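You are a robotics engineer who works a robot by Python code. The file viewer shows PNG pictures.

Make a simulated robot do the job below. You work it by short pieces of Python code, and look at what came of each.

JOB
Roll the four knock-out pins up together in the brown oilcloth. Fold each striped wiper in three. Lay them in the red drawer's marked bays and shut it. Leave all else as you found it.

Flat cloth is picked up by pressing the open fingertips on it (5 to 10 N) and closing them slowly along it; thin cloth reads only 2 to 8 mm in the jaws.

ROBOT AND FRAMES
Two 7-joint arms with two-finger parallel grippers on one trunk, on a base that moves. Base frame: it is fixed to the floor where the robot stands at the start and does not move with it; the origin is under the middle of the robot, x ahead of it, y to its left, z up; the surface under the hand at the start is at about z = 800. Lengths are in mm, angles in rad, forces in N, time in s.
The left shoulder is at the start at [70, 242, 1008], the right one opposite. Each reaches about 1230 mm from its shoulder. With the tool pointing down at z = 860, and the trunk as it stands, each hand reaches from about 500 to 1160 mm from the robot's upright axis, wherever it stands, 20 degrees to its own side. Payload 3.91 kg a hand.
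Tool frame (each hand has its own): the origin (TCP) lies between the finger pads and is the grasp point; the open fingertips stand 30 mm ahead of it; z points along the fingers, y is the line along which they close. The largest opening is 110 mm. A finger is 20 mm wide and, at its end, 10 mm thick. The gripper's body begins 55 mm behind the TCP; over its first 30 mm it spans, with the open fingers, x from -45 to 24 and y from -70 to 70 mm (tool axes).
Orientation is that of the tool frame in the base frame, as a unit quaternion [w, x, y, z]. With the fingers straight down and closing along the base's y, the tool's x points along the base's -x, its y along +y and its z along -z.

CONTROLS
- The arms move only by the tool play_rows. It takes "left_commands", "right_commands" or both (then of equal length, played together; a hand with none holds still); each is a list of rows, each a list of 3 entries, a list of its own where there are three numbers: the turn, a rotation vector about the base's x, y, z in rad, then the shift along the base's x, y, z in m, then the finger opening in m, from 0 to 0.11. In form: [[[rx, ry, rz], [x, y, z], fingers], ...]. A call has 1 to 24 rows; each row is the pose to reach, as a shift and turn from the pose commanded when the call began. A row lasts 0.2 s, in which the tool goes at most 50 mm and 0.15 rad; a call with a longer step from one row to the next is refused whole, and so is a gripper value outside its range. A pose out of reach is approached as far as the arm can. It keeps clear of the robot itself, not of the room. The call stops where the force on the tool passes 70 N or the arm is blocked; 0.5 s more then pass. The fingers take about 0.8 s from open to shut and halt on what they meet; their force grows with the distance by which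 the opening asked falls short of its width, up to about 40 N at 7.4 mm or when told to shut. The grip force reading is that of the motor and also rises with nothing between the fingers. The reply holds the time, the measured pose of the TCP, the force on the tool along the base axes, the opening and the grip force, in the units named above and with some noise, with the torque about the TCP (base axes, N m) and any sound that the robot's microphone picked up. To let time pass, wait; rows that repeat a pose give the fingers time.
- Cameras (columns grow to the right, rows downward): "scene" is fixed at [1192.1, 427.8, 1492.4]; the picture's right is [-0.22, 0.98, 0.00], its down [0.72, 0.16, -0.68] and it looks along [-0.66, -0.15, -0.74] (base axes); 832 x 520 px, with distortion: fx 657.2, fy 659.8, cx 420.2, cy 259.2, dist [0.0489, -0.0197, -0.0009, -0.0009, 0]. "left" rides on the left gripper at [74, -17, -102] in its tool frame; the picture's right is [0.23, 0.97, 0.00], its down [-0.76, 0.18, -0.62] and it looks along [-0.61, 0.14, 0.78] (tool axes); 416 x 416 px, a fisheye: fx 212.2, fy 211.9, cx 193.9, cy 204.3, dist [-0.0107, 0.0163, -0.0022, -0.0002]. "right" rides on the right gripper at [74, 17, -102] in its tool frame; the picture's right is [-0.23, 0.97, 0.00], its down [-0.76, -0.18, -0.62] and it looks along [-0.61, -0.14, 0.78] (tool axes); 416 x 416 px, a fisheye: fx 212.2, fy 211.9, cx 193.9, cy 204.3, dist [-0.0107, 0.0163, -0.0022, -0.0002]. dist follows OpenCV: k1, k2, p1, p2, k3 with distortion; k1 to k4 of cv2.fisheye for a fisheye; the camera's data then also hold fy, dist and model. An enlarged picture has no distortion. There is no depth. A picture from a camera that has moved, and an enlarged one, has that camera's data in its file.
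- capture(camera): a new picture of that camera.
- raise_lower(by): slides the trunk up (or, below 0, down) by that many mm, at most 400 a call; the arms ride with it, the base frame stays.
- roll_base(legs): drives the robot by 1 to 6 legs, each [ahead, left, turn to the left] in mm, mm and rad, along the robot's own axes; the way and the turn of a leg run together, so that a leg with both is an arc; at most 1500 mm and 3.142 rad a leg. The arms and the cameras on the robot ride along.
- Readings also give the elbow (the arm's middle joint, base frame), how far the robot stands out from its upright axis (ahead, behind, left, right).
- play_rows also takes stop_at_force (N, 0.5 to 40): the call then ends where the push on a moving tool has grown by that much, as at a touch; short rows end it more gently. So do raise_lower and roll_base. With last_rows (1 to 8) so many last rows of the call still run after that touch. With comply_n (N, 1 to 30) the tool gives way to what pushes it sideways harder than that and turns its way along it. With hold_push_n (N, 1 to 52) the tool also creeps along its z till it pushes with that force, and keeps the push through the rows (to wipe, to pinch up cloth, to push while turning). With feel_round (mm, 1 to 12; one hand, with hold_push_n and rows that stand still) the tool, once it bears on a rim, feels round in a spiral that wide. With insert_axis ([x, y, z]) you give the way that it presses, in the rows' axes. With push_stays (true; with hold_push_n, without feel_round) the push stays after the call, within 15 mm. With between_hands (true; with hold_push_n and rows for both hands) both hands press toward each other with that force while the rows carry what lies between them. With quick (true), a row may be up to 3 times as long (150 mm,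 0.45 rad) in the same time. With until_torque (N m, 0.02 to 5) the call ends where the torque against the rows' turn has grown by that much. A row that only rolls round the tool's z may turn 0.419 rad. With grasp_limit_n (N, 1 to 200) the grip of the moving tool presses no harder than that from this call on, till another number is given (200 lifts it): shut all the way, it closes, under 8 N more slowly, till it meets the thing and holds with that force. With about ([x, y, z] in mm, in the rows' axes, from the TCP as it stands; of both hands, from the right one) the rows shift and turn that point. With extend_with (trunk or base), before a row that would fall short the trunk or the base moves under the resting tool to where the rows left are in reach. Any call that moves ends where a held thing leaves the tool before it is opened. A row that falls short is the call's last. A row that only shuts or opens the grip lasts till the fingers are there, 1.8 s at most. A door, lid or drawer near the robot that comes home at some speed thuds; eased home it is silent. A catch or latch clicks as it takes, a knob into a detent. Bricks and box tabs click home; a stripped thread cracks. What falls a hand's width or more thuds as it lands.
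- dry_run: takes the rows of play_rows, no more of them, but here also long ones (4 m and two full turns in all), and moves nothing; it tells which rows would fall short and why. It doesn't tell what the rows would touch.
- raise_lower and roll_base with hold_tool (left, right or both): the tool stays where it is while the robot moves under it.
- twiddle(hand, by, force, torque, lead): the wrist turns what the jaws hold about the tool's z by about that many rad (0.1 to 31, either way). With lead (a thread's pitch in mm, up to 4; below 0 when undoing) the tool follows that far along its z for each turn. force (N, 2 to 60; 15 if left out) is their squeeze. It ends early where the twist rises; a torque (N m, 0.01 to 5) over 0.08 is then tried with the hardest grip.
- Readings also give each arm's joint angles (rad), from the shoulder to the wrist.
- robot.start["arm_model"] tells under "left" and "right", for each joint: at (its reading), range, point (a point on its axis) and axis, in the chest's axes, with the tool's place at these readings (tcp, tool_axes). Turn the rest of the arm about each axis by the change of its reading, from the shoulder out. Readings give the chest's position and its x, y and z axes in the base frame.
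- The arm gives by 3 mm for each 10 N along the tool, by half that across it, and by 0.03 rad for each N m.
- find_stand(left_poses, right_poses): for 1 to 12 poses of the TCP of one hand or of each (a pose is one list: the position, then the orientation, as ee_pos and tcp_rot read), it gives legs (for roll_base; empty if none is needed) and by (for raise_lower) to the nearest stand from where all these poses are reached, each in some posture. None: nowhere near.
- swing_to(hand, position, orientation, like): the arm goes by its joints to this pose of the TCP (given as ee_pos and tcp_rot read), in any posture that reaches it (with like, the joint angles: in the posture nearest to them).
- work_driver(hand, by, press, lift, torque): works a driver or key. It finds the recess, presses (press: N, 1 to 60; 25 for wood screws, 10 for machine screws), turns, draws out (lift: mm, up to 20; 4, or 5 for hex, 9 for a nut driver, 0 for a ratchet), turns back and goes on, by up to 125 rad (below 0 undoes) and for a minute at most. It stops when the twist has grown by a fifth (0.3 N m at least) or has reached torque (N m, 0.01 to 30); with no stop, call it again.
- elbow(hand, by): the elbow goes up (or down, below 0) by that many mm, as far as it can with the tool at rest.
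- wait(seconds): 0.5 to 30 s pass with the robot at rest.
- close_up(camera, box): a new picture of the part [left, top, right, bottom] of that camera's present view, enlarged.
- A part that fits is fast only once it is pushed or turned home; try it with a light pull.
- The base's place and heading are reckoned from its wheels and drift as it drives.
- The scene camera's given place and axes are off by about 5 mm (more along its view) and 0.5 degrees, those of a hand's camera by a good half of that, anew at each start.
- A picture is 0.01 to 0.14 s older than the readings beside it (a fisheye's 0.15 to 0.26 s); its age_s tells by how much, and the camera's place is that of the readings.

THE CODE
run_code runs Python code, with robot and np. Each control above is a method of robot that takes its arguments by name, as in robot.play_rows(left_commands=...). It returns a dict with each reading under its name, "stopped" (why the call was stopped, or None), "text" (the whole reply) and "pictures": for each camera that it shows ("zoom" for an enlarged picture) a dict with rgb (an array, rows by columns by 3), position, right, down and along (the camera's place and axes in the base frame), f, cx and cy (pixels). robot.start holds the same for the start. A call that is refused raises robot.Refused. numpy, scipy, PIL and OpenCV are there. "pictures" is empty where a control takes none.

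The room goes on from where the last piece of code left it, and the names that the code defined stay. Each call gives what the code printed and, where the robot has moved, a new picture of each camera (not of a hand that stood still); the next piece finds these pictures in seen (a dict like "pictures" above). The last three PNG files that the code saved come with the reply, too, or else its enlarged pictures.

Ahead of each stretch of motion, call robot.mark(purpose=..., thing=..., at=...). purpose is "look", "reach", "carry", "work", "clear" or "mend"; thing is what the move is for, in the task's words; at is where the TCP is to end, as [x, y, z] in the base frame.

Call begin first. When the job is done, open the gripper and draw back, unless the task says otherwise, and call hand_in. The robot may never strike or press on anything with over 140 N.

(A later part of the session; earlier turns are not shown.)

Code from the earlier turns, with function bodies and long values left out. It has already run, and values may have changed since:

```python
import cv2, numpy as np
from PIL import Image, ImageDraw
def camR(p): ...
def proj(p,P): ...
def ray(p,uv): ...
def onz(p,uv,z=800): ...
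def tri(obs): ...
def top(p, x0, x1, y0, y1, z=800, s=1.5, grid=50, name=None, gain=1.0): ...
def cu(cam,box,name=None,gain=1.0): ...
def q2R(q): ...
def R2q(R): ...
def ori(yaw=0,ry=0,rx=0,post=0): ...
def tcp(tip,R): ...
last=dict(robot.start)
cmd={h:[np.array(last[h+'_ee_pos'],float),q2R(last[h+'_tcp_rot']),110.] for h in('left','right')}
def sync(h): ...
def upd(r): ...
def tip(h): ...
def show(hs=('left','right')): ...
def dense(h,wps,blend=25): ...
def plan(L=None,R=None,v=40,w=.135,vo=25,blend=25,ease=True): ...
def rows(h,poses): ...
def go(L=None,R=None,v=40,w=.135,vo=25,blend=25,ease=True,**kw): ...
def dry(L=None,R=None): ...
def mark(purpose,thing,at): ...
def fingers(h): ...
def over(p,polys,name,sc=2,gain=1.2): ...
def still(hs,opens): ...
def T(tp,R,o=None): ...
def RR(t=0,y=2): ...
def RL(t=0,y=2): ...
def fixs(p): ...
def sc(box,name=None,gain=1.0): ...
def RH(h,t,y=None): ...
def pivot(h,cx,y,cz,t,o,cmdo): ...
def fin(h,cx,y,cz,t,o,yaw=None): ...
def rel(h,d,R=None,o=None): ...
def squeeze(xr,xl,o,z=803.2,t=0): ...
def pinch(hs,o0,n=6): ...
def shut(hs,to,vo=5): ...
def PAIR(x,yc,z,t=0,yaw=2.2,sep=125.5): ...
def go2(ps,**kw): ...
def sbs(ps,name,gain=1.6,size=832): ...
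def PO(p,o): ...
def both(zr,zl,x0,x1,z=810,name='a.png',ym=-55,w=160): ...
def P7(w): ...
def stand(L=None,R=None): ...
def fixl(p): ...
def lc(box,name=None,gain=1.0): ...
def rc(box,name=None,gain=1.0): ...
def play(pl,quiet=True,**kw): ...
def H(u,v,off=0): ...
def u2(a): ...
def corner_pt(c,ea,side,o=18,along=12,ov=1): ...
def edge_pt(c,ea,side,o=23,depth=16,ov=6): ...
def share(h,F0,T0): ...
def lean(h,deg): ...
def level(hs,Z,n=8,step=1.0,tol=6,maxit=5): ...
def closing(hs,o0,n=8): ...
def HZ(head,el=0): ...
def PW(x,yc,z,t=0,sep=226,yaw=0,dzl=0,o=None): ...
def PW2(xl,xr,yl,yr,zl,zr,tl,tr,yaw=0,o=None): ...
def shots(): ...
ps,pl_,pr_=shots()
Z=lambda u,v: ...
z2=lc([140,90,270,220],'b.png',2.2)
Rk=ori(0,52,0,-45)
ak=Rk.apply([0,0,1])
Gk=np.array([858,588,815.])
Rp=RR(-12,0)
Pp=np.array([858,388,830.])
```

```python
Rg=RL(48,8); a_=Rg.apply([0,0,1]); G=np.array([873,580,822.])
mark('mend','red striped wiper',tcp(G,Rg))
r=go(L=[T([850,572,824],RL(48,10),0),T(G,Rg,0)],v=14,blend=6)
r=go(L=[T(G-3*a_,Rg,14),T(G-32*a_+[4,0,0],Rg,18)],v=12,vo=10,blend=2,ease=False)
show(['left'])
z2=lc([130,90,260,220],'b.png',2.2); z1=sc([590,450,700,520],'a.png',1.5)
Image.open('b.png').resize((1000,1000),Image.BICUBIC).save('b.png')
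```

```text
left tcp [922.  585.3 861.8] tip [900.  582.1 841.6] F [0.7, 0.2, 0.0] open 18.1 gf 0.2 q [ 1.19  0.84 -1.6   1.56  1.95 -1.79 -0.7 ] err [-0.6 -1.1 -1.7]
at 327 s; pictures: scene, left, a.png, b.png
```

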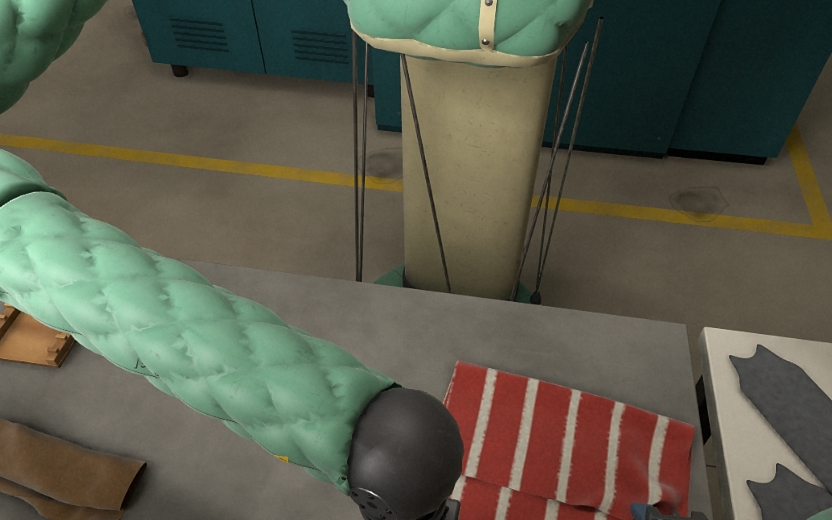

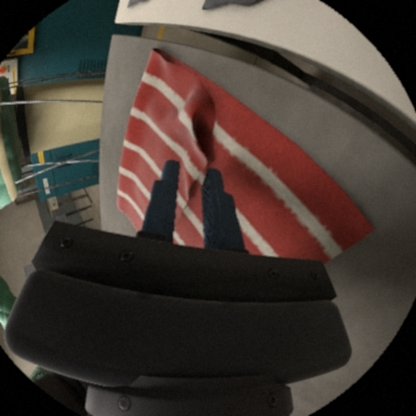

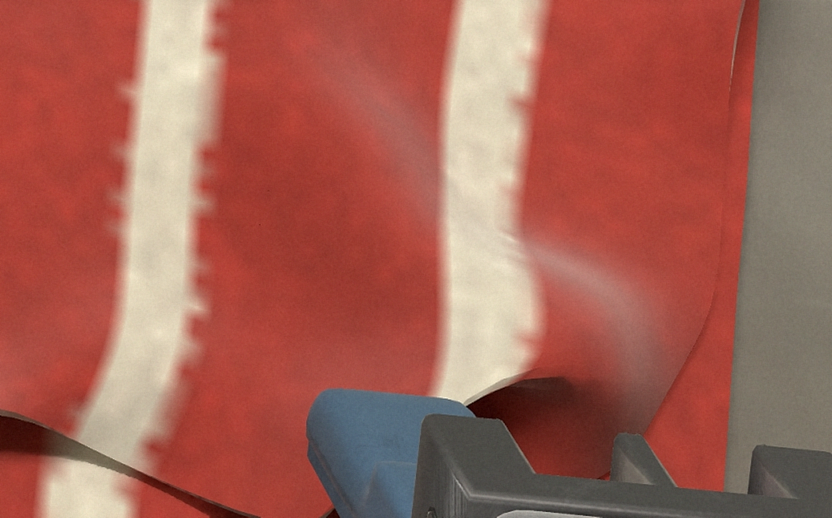

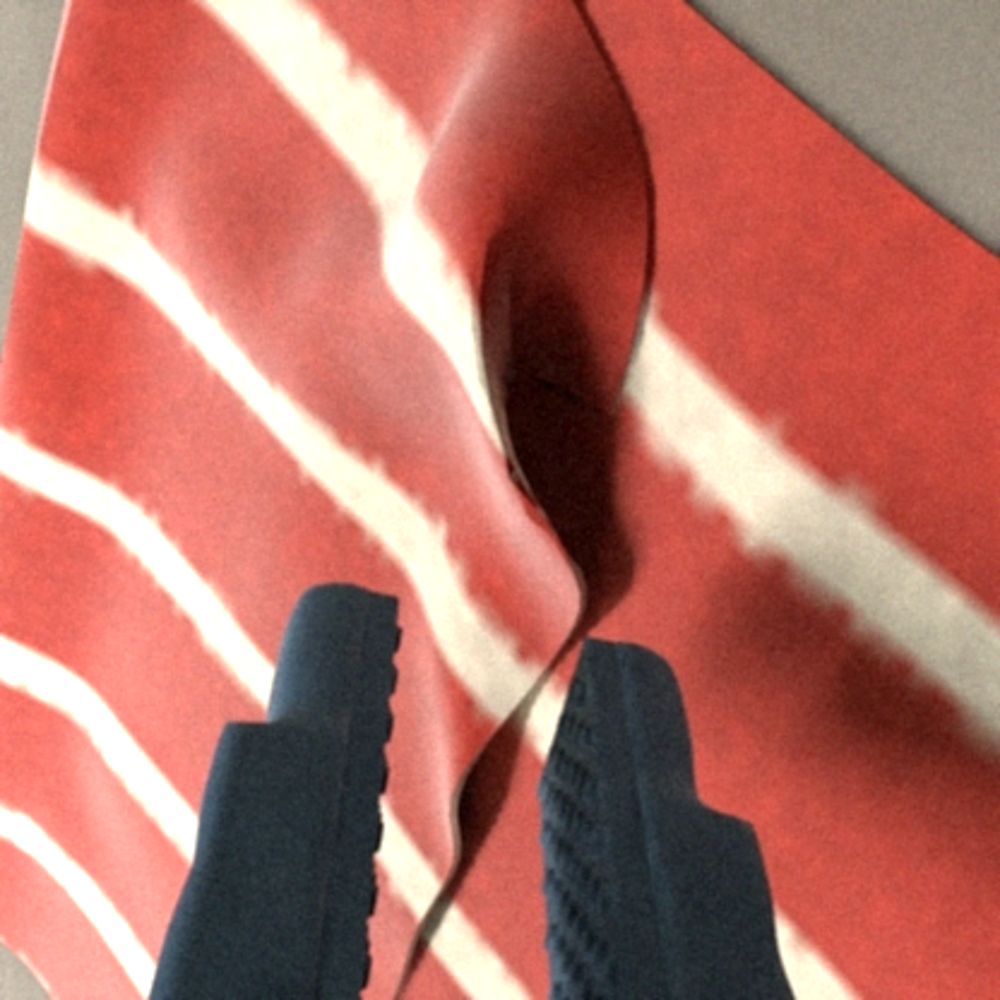

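```python
print('apex',tri([(z1,(570,381)),(z2,Z(490,238))]))
print('stripe+',tri([(z1,(532,372)),(z2,Z(478,305))]))
print('ridge',tri([(z1,(520,240)),(z2,Z(415,205))]))
for uv in [(615,412),(645,320),(652,200),(630,110),(505,372),(583,610)]: print('foot',np.round(onz(z2,Z(*uv),803.5)[0],1))
ps,pl_,pr_=shots()
a=top(ps,700,940,330,680,z=804,s=2.6,grid=20,gain=1.3,name='s.png')
a=top(pr_,700,1040,300,560,z=802,s=2.6,grid=20,gain=1.3); b=top(pl_,700,1040,440,700,z=802,s=2.6,grid=20,gain=1.7)
Image.fromarray(np.hstack([a,b])).save('a.png')
```

```text
apex (array([871.333, 614.582, 827.382]), [0.7, 0.7])
stripe+ (array([872.646, 608.684, 828.601]), [0.2, 0.2])
ridge (array([850.345, 609.171, 820.62 ]), [0.9, 0.9])
foot [876.8 596.  803.5]
foot [875.8 607.5 803.5]
foot [870.4 619.  803.5]
foot [862.9 625.5 803.5]
foot [857.9 590.5 803.5]
foot [884.1 571.4 803.5]
at 327 s; pictures: s.png, a.png
```

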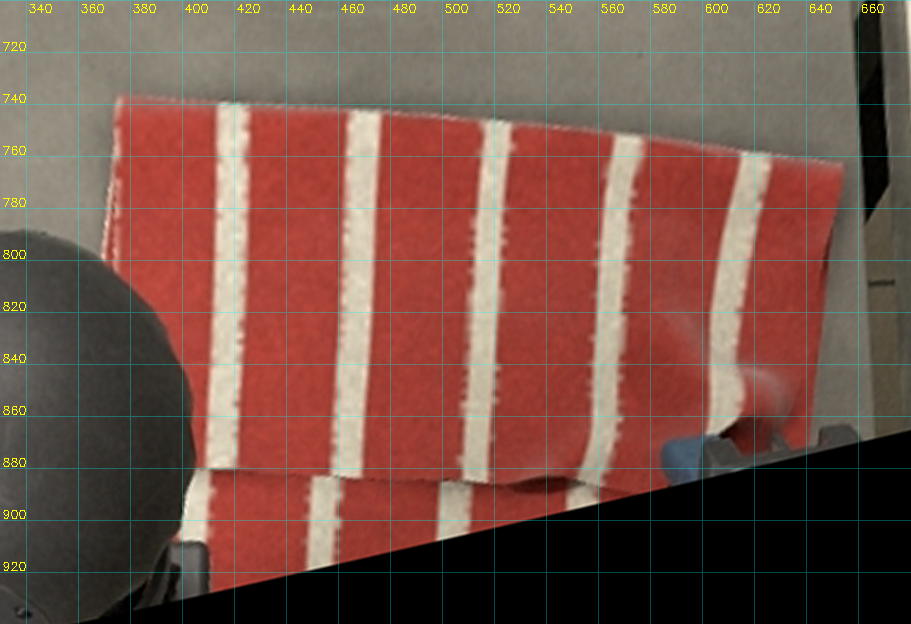

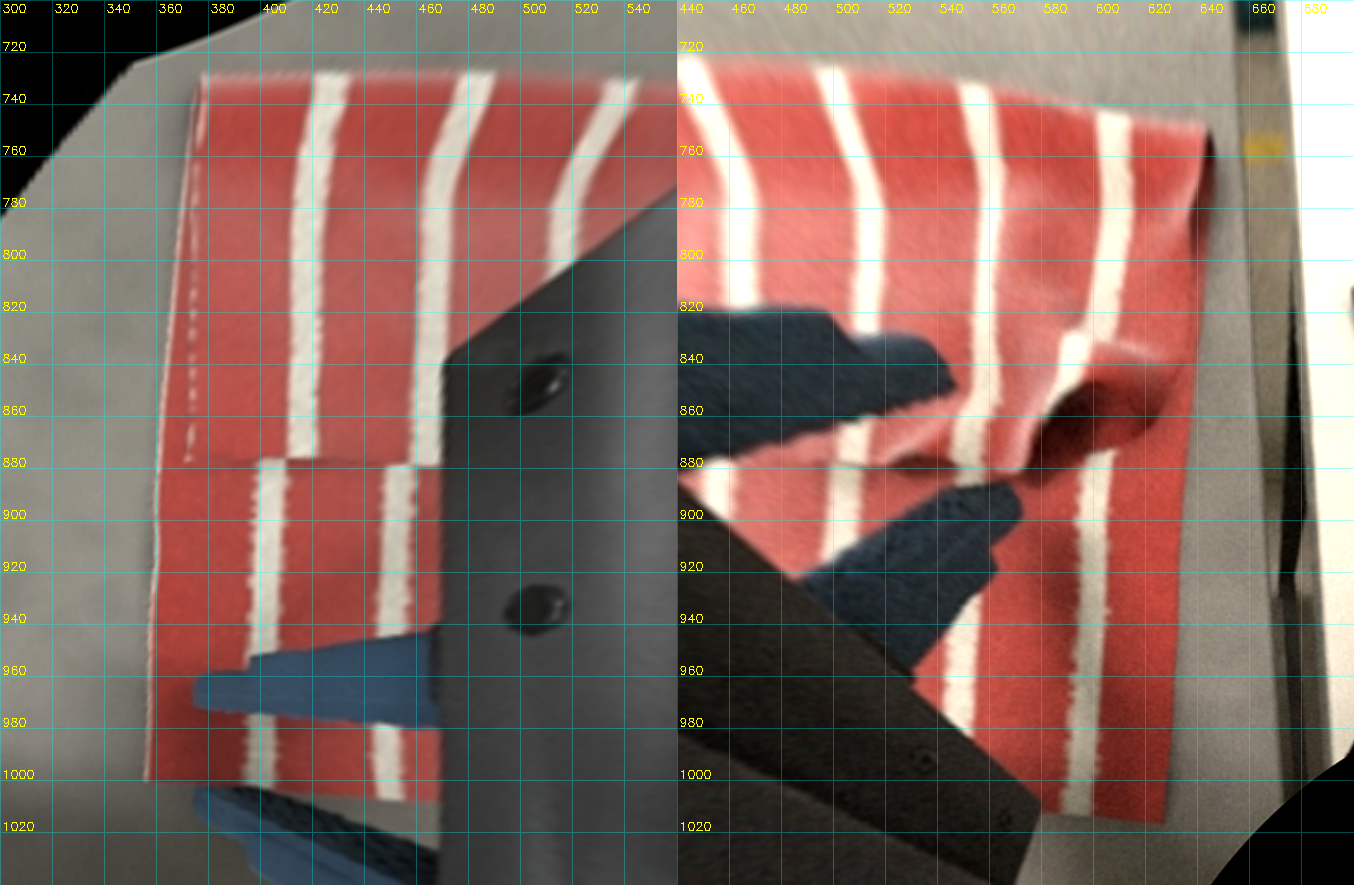

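```python
YW=-3.5
w=[T([950,598,850],RL(24,2),21),T([996,613,830],RL(0,YW),23)]
mark('reach','red striped wiper',w[-1][0])
r=go(L=w,v=26,blend=15)
show()
ps,pl_,pr_=shots()
zr=rc([120,100,260,240]); zl=lc([130,100,270,240])
a=top(zr,940,1040,335,425,z=801.5,s=8,grid=10,gain=1.4); b=top(zl,950,1050,560,650,z=801.5,s=8,grid=10,gain=1.9)
Image.fromarray(np.hstack([a,b])).save('a.png')
```

```text
left tcp [995.1 612.1 858. ] tip [995.2 612.1 828. ] F [0.6, 1.1, -0.1] open 21.5 gf 0.0 q [ 1.24  0.96 -1.61  1.79  1.3  -1.3  -0.77] err [-0.9 -0.9 -2. ]
right tcp [982.1 368.8 861.8] tip [981.9 368.7 831.8] F [0.1, -0.4, 0.2] open 23.3 gf 0.0 q [ 1.28  0.34 -1.66  1.64  1.27 -1.41 -0.24] err [-0.4  0.8 -0.2]
at 329 s; pictures: scene, left, a.png
```

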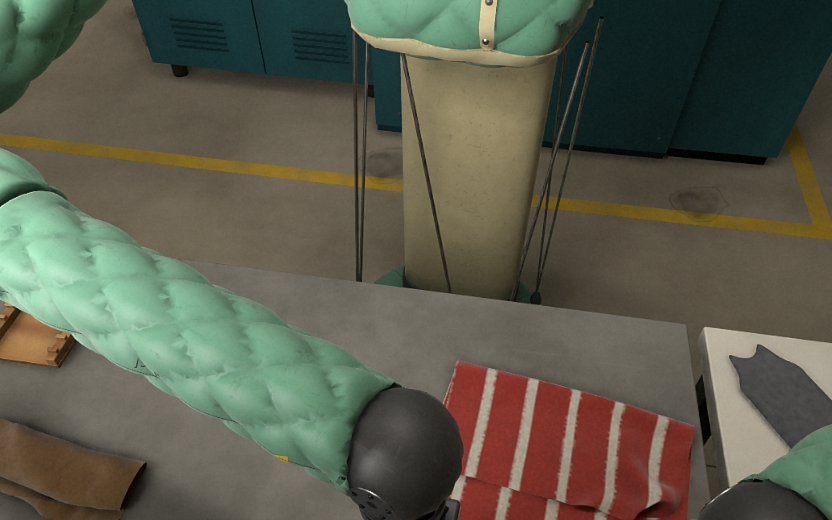

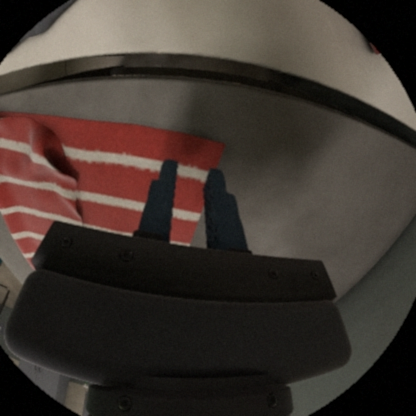

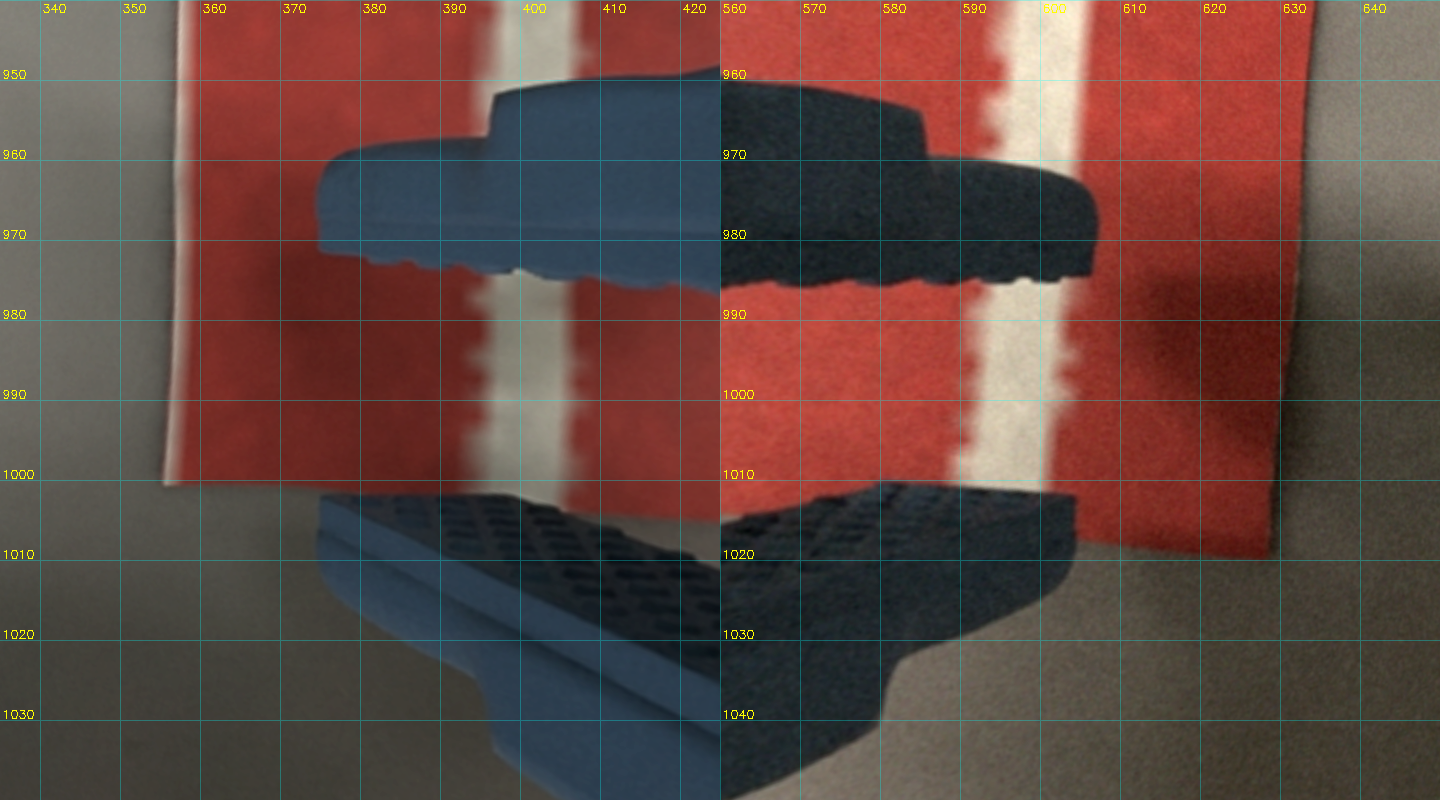

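```python
YW=-4
def zero(hs): return {h:(np.array(last[h+'_ft_force'],float),np.array(last[h+'_ft_torque'],float)) for h in hs}
B=['left','right']
L_=T([1000.3,618.7,808],RL(0,YW),25); R_=T([983.2,368,806],RR(0,YW),23)
mark('reach','red striped wiper',R_[0])
go(L=[L_],R=[R_],v=10,ease=True)
play({h:[(cmd[h][0].copy(),cmd[h][1],cmd[h][2])]*2 for h in B})
Z0=zero(B)
play({h:[(cmd[h][0].copy(),cmd[h][1],cmd[h][2])]*5 for h in B},hold_push_n=8)
show()
print({h:np.round(share(h,*Z0[h]),1) for h in B})
```

```text
left tcp [999.6 617.6 831.4] tip [999.6 617.5 801.4] F [-1.0, 1.5, 9.1] open 24.4 gf 0.0 q [ 1.21  0.95 -1.61  1.74  1.29 -1.27 -0.8 ] err [0. 0. 0.]
right tcp [984.1 369.3 831.5] tip [984.1 369.2 801.5] F [-0.5, -0.3, 8.6] open 23.3 gf 0.1 q [ 1.24  0.33 -1.66  1.6   1.24 -1.38 -0.18] err [0. 0. 0.]
{'left': array([-6.4,  3.5,  9.1]), 'right': array([10.7,  4.2,  8.4])}
at 333 s; pictures: scene, right, left
```

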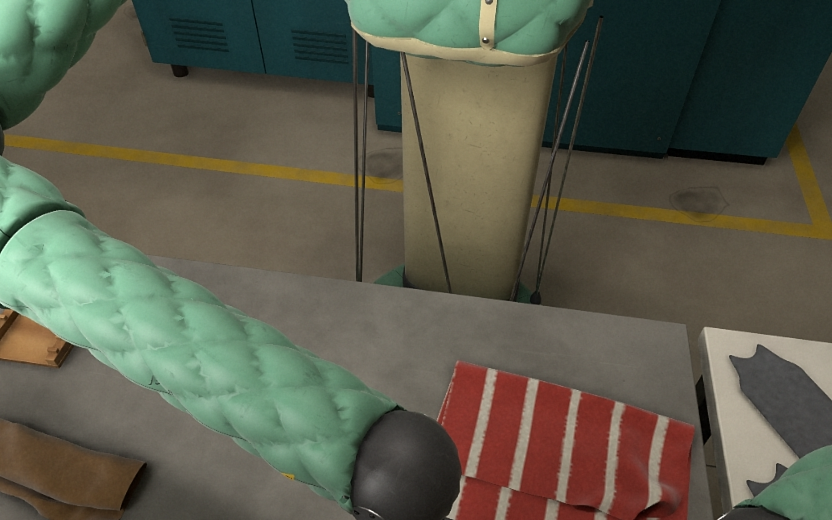

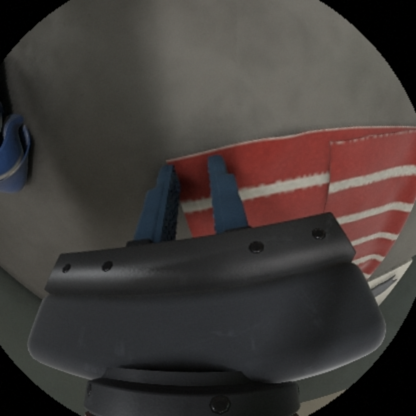

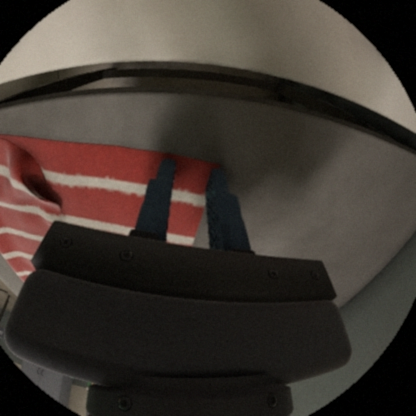

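```python
mark('work','red striped wiper',cmd['right'][0])
ok=level(B,Z0,tol=5.5)
print(ok)
if ok:
    closing(B,24,8)
show()
zr=rc([140,110,240,210]); zl=lc([145,110,245,210]); sbs([zr,zl],'a.png',1.8)
```

```text
share {'left': array([-6.4,  3.5,  9.1]), 'right': array([10.7,  4.2,  8.4])} [np.float64(801.4), np.float64(801.5)]
  share {'left': array([-4.2, 13.8,  6.5]), 'right': array([-9.4, -1.3,  8.2])} [np.float64(801.5), np.float64(801.6)]
  share {'left': array([-2.7,  8.4,  8.7]), 'right': array([-0.9,  2. ,  7.5])} [np.float64(801.4), np.float64(801.5)]
True
left tcp [1000.9  617.7  831.4] tip [1000.7  617.7  801.4] F [1.0, -0.2, 7.7] open 0.0 gf 9.4 q [ 1.21  0.94 -1.61  1.74  1.29 -1.28 -0.8 ] err [0.  0.  2.3]
right tcp [984.7 368.5 831.5] tip [984.4 368.6 801.5] F [1.0, 0.1, 7.9] open 0.0 gf 11.9 q [ 1.24  0.34 -1.66  1.6   1.25 -1.38 -0.2 ] err [0.  0.  2.4]
at 342 s; pictures: scene, right, left, a.png
```

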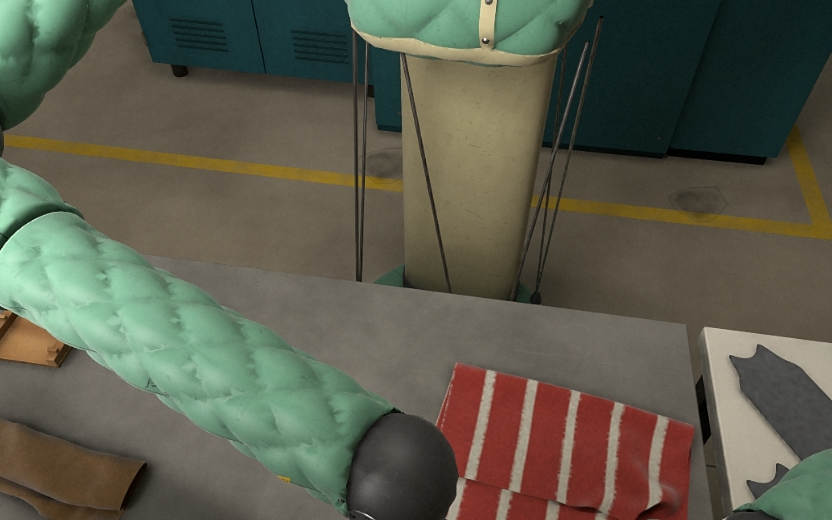

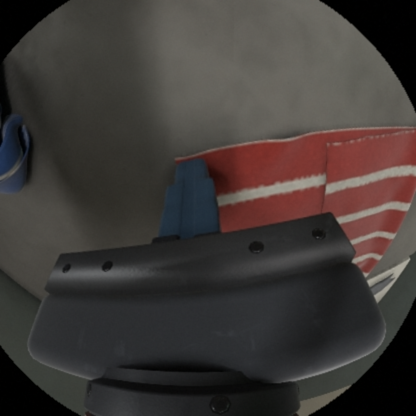

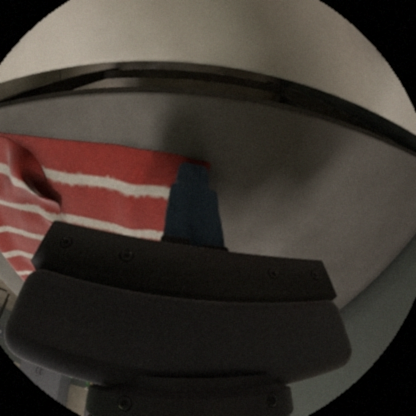

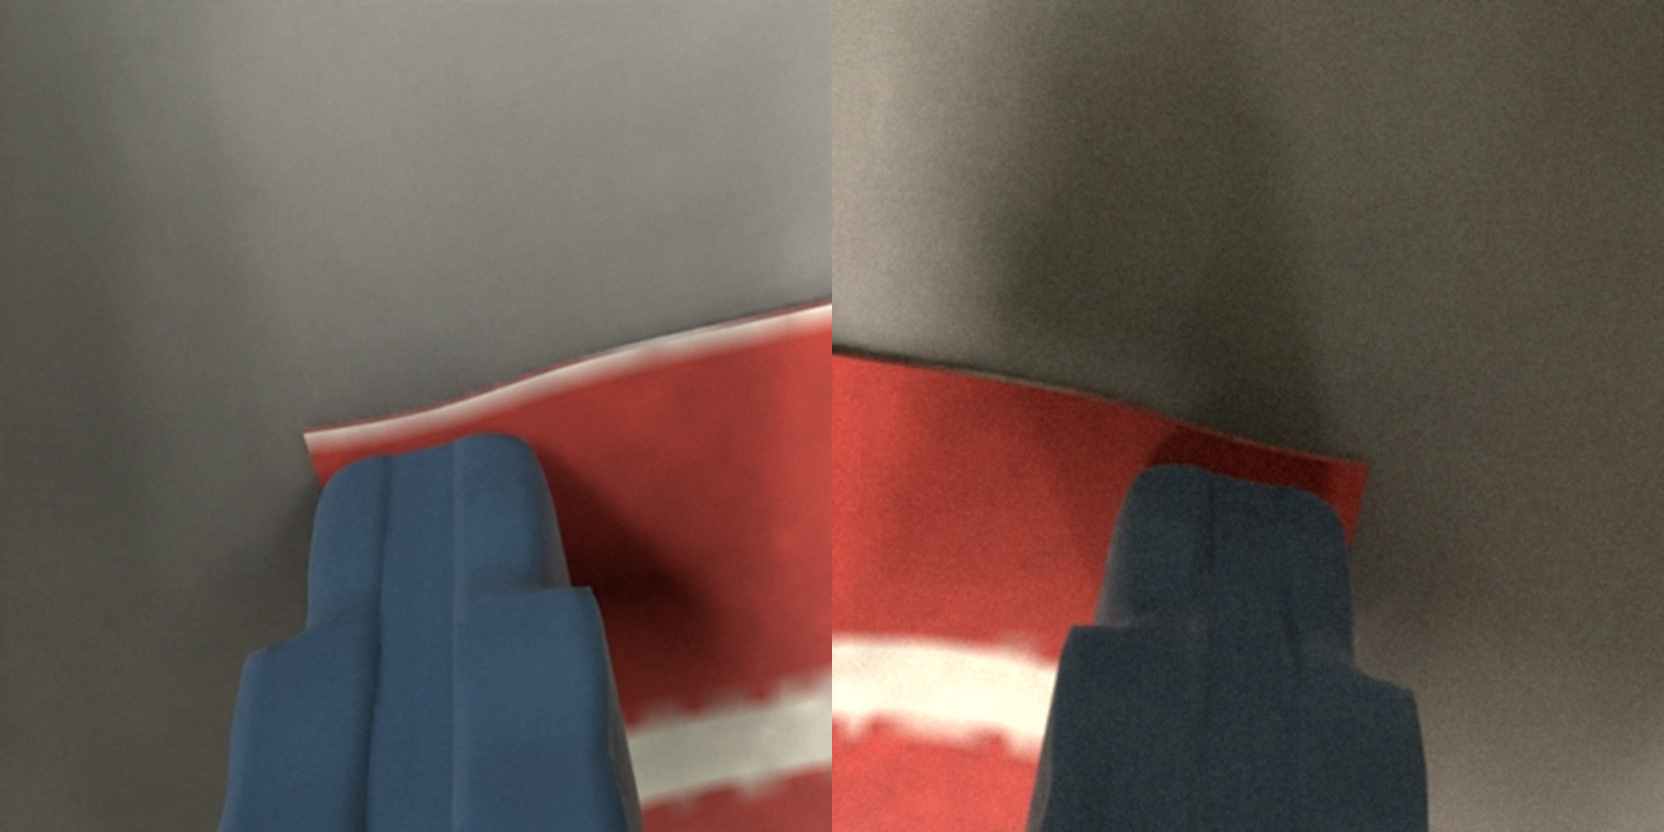

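```python
Rl0,Rr0=cmd['left'][1],cmd['right'][1]
n_=u2(YW)
pL=np.array([1017,617.5,0])-32*n_+[0.9,0.9,810]; pR=np.array([999,367.5,0])-32*n_+[0,-0.8,808]
mark('mend','red striped wiper',tcp(pR,Rr0))
go(L=[T(tip('left')+[0,1,9],Rl0,0),T(pL,Rl0,50)],R=[T(tip('right')+[0,-1,7],Rr0,0),T(pR,Rr0,50)],v=10,vo=20,blend=2,ease=False)
play({h:[(cmd[h][0].copy(),cmd[h][1],cmd[h][2])]*2 for h in B})
show(); Z0=zero(B)
zr=rc([110,100,270,260]); zl=lc([120,100,280,260])
a=top(zr,920,1020,335,425,z=801.5,s=8,grid=10,gain=1.4); b=top(zl,935,1035,560,650,z=801.5,s=8,grid=10,gain=1.9)
Image.fromarray(np.hstack([a,b])).save('a.png')
```

```text
left tcp [985.2 620.3 838.4] tip [984.9 620.2 808.4] F [0.0, 0.9, -0.1] open 50.0 gf 0.0 q [ 1.21  0.97 -1.61  1.79  1.29 -1.29 -0.79] err [-1.  -0.3 -1.6]
right tcp [967.2 369.1 837. ] tip [966.8 369.  807. ] F [-0.1, -0.3, 0.2] open 50.0 gf 0.2 q [ 1.24  0.34 -1.66  1.65  1.24 -1.4  -0.16] err [-0.2  0.3 -1. ]
at 344 s; pictures: scene, right, left, a.png
```

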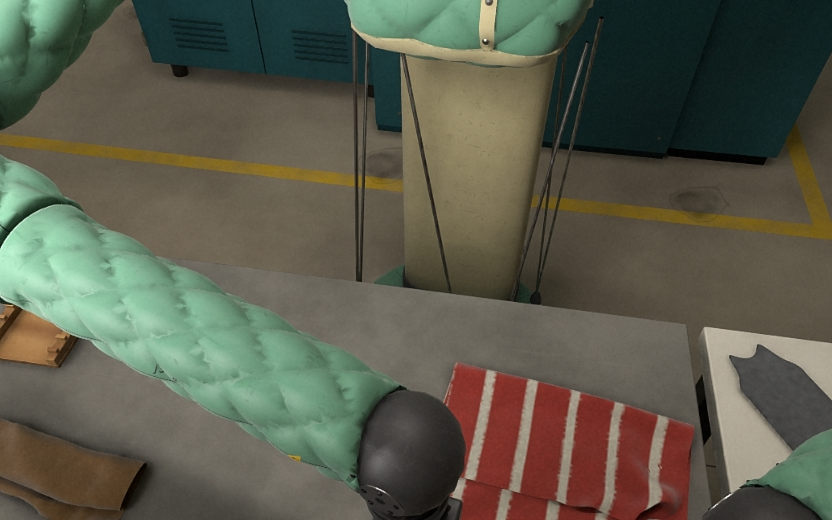

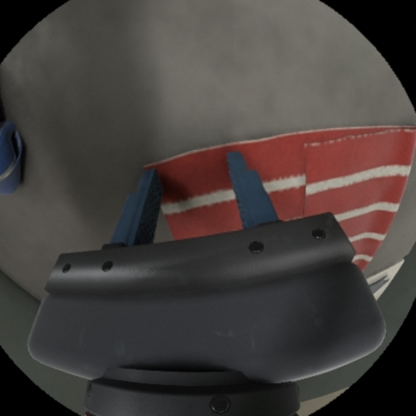

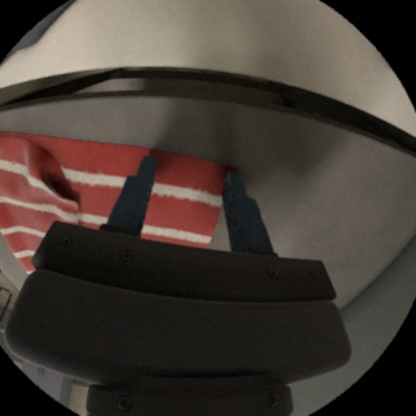

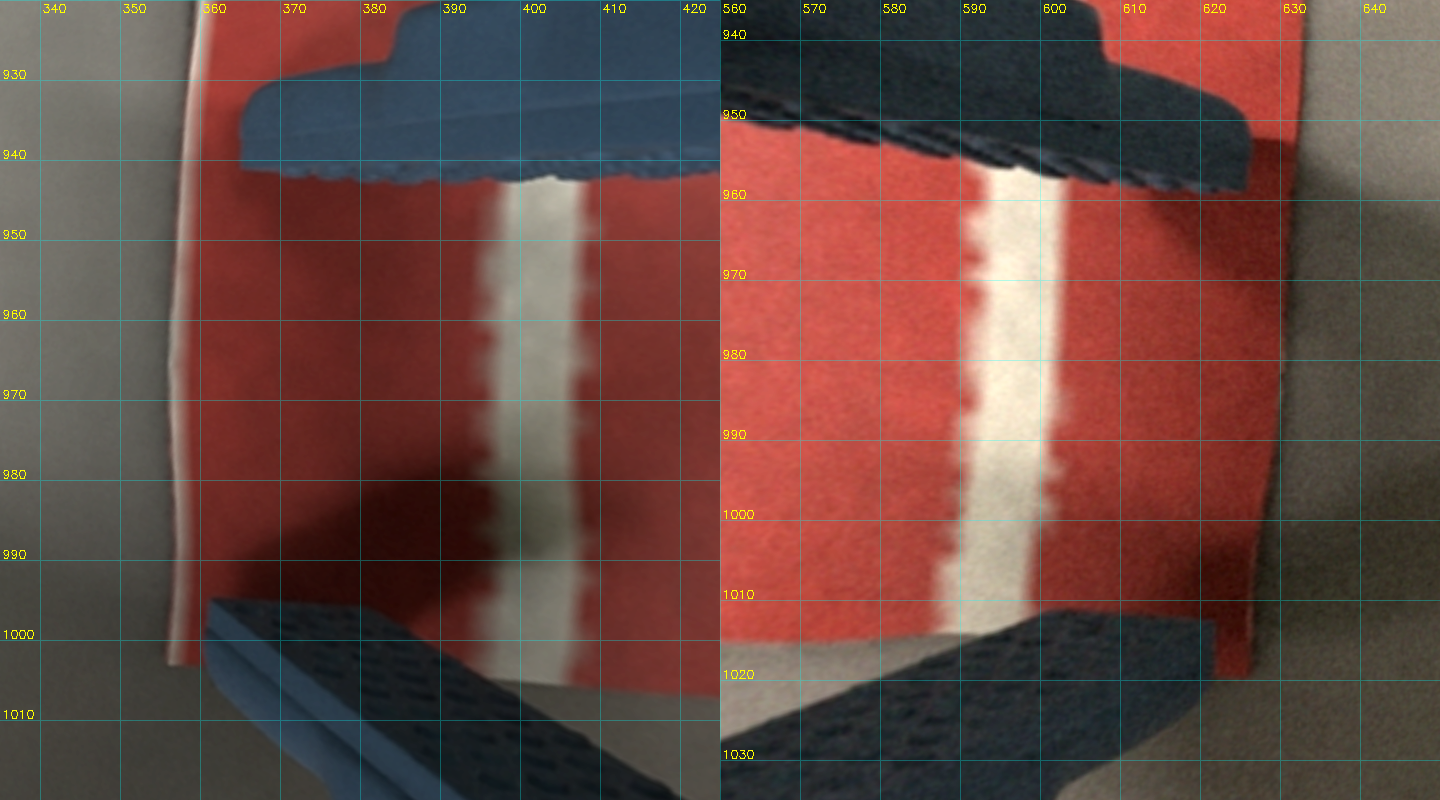

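```python
go(L=[rel('left',[0,-2,-3])],R=[rel('right',[2,0,-3])],v=10,ease=False)
play({h:[(cmd[h][0].copy(),cmd[h][1],cmd[h][2])]*4 for h in B},hold_push_n=7)
print({h:np.round(share(h,*Z0[h]),1) for h in B})
def close_shift(hs,o0,o1,dirs,n=7,f=1.0,step=4,tail=0):
    ops=list(np.arange(o0-step,max(o1,4)-.1,-step))+([0]*3 if o1==0 else [])+[o1]*tail
    pl={h:[(cmd[h][0]+dirs[h]*f*(o0-max(o,3))/2,cmd[h][1],float(o)) for o in ops] for h in hs}
    n0=len(ops); a={h+'_commands':rows(h,ps) for h,ps in pl.items()}
    r=upd(robot.play_rows(**a,hold_push_n=n))
    for h in hs:
        sync(h); cmd[h][2]=float(ops[-1]); cmd[h][0]=cmd[h][0]+np.array([0,0,-0.3*max(0,last[h+'_ft_force'][2])])
    if r['stopped']: print('stopped',r['stopped'])
    return r
sh={h:share(h,*Z0[h]) for h in B}
if all(abs(sh[h][0])<16 for h in B):
    close_shift(B,50,30,{h:-n_ for h in B})
show()
zr=rc([120,100,260,240]); zl=lc([125,100,265,240]); sbs([zr,zl],'a.png',1.8)
```

```text
{'left': array([11.4,  0.6,  8.3]), 'right': array([-18.4,  -5.9,   8. ])}
left tcp [985.1 618.1 831.4] tip [984.9 617.9 801.4] F [-1.1, 0.7, 8.2] open 50.0 gf 0.1 q [ 1.2   0.96 -1.61  1.78  1.28 -1.28 -0.79] err [0. 0. 0.]
right tcp [969.  369.  831.6] tip [968.8 368.8 801.6] F [-0.7, -1.5, 8.2] open 50.0 gf 0.0 q [ 1.23  0.34 -1.66  1.64  1.23 -1.4  -0.16] err [0. 0. 0.]
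at 345 s; pictures: scene, right, left, a.png
```

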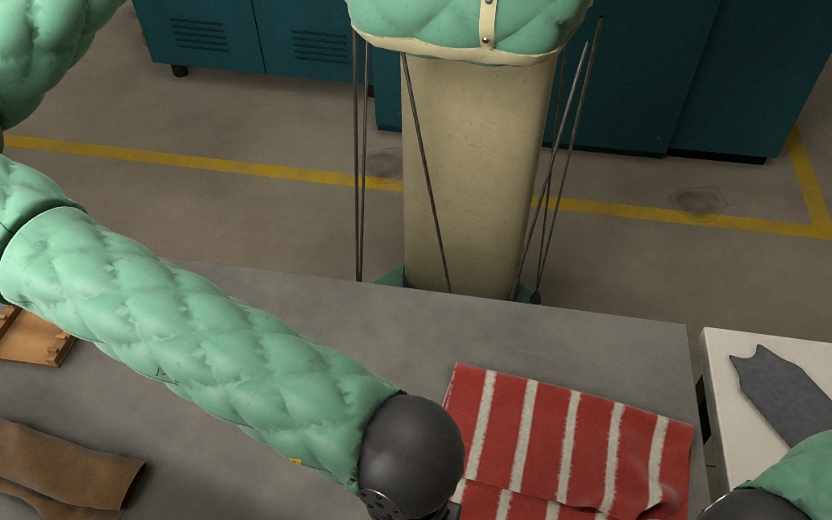

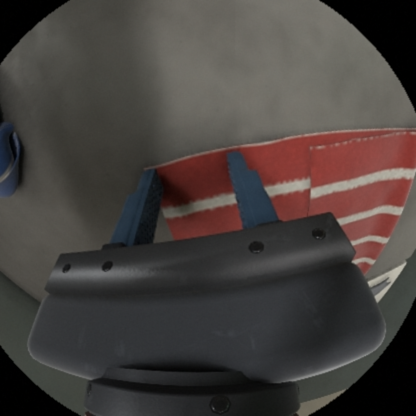

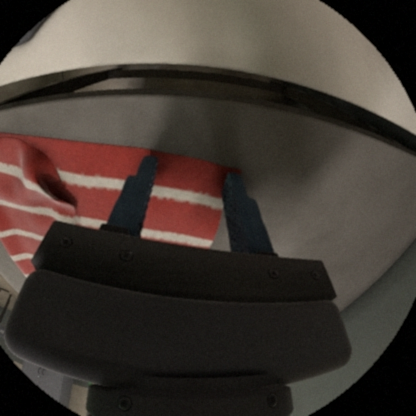

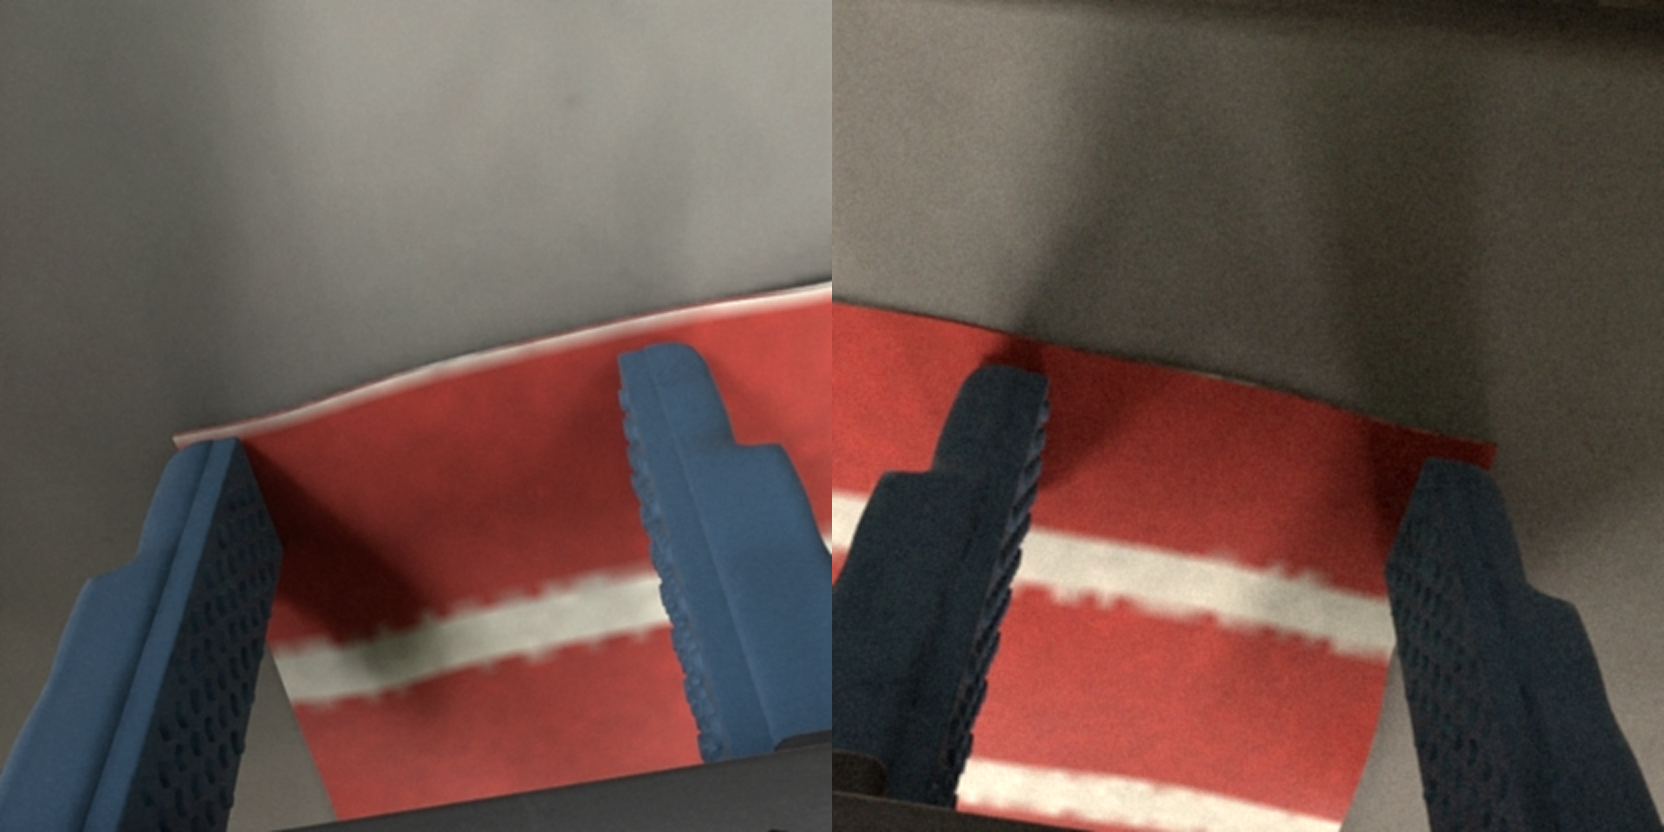

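```python
play({'left':[lean('left',-0.25)]*3,'right':[lean('right',0.4)]*3},hold_push_n=8)
sh={h:share(h,*Z0[h]) for h in B}; print({h:np.round(sh[h],1) for h in B})
if all(abs(sh[h][0])<16 for h in B):
    close_shift(B,50,30,{h:-n_ for h in B},n=8)
show()
zr=rc([120,100,260,240]); zl=lc([125,100,265,240]); sbs([zr,zl],'a.png',1.8)
```

```text
{'left': array([9.7, 0.4, 9. ]), 'right': array([-8.7, -9.8,  7.9])}
left tcp [975.9 619.3 831.4] tip [975.9 619.1 801.4] F [1.9, 1.1, 9.0] open 29.2 gf 0.0 q [ 1.19  0.98 -1.61  1.8   1.27 -1.28 -0.77] err [0.  0.  2.7]
right tcp [959.  370.1 831.5] tip [959.  370.  801.5] F [1.6, -0.4, 7.8] open 28.9 gf 0.2 q [ 1.23  0.35 -1.66  1.66  1.22 -1.4  -0.14] err [0.  0.  2.3]
at 348 s; pictures: scene, right, left, a.png
```

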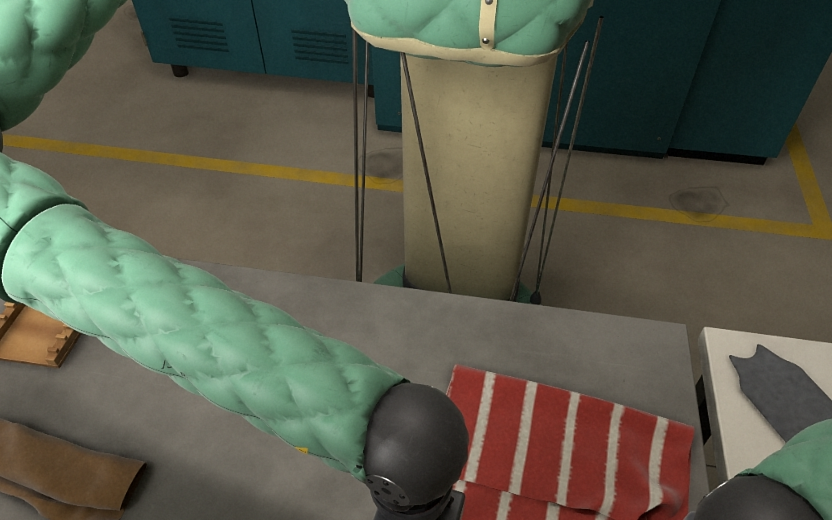

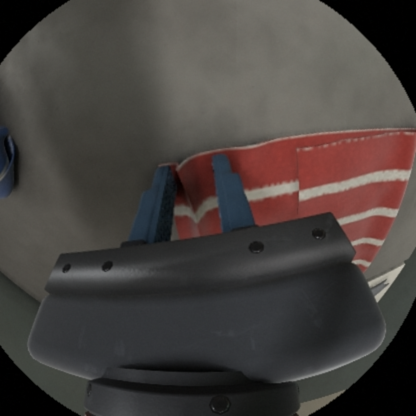

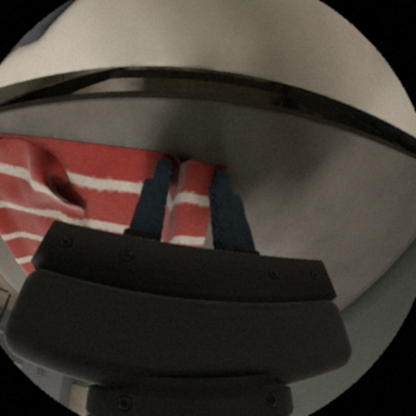

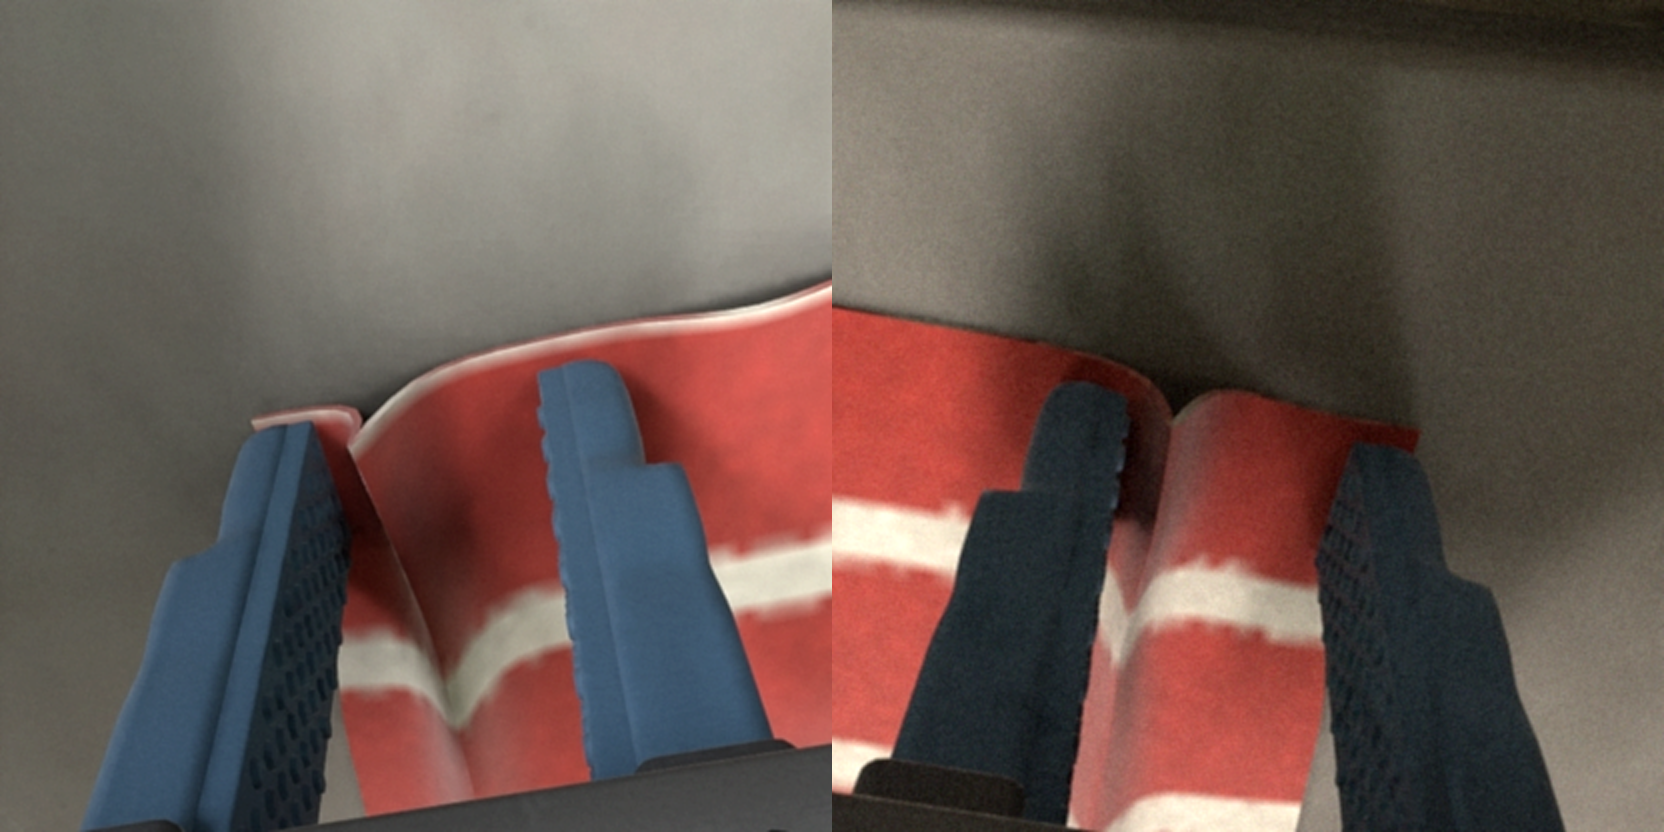

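```python
def close_ops(hs,ops,dirs,o0,n=8,f=1.0):
    pl={h:[(cmd[h][0]+dirs[h]*f*(o0-max(o,3))/2,cmd[h][1],float(o)) for o in ops] for h in hs}
    a={h+'_commands':rows(h,ps) for h,ps in pl.items()}
    r=upd(robot.play_rows(**a,hold_push_n=n))
    for h in hs:
        sync(h); cmd[h][2]=float(ops[-1]); cmd[h][0]=cmd[h][0]+np.array([0,0,-0.3*max(0,last[h+'_ft_force'][2])])
    if r['stopped']: print('stopped',r['stopped'])
    return r
mark('work','red striped wiper',cmd['right'][0]-13*n_)
close_ops(B,[25,21,17,13,9,5,1.5,1.5,1.5],{h:-n_ for h in B},29)
show()
zr=rc([140,110,240,210]); zl=lc([145,110,245,210]); sbs([zr,zl],'a.png',1.8)
```

```text
left tcp [962.9 619.5 831.4] tip [962.9 619.4 801.4] F [0.9, 0.0, 7.4] open 3.0 gf 9.8 q [ 1.18  1.   -1.61  1.83  1.26 -1.28 -0.76] err [0.  0.  2.2]
right tcp [946.1 371.5 831.7] tip [945.9 371.5 801.7] F [1.5, 0.0, 8.3] open 8.5 gf 28.0 q [ 1.22  0.35 -1.66  1.69  1.21 -1.4  -0.12] err [0.  0.  2.5]
at 350 s; pictures: scene, right, left, a.png
```

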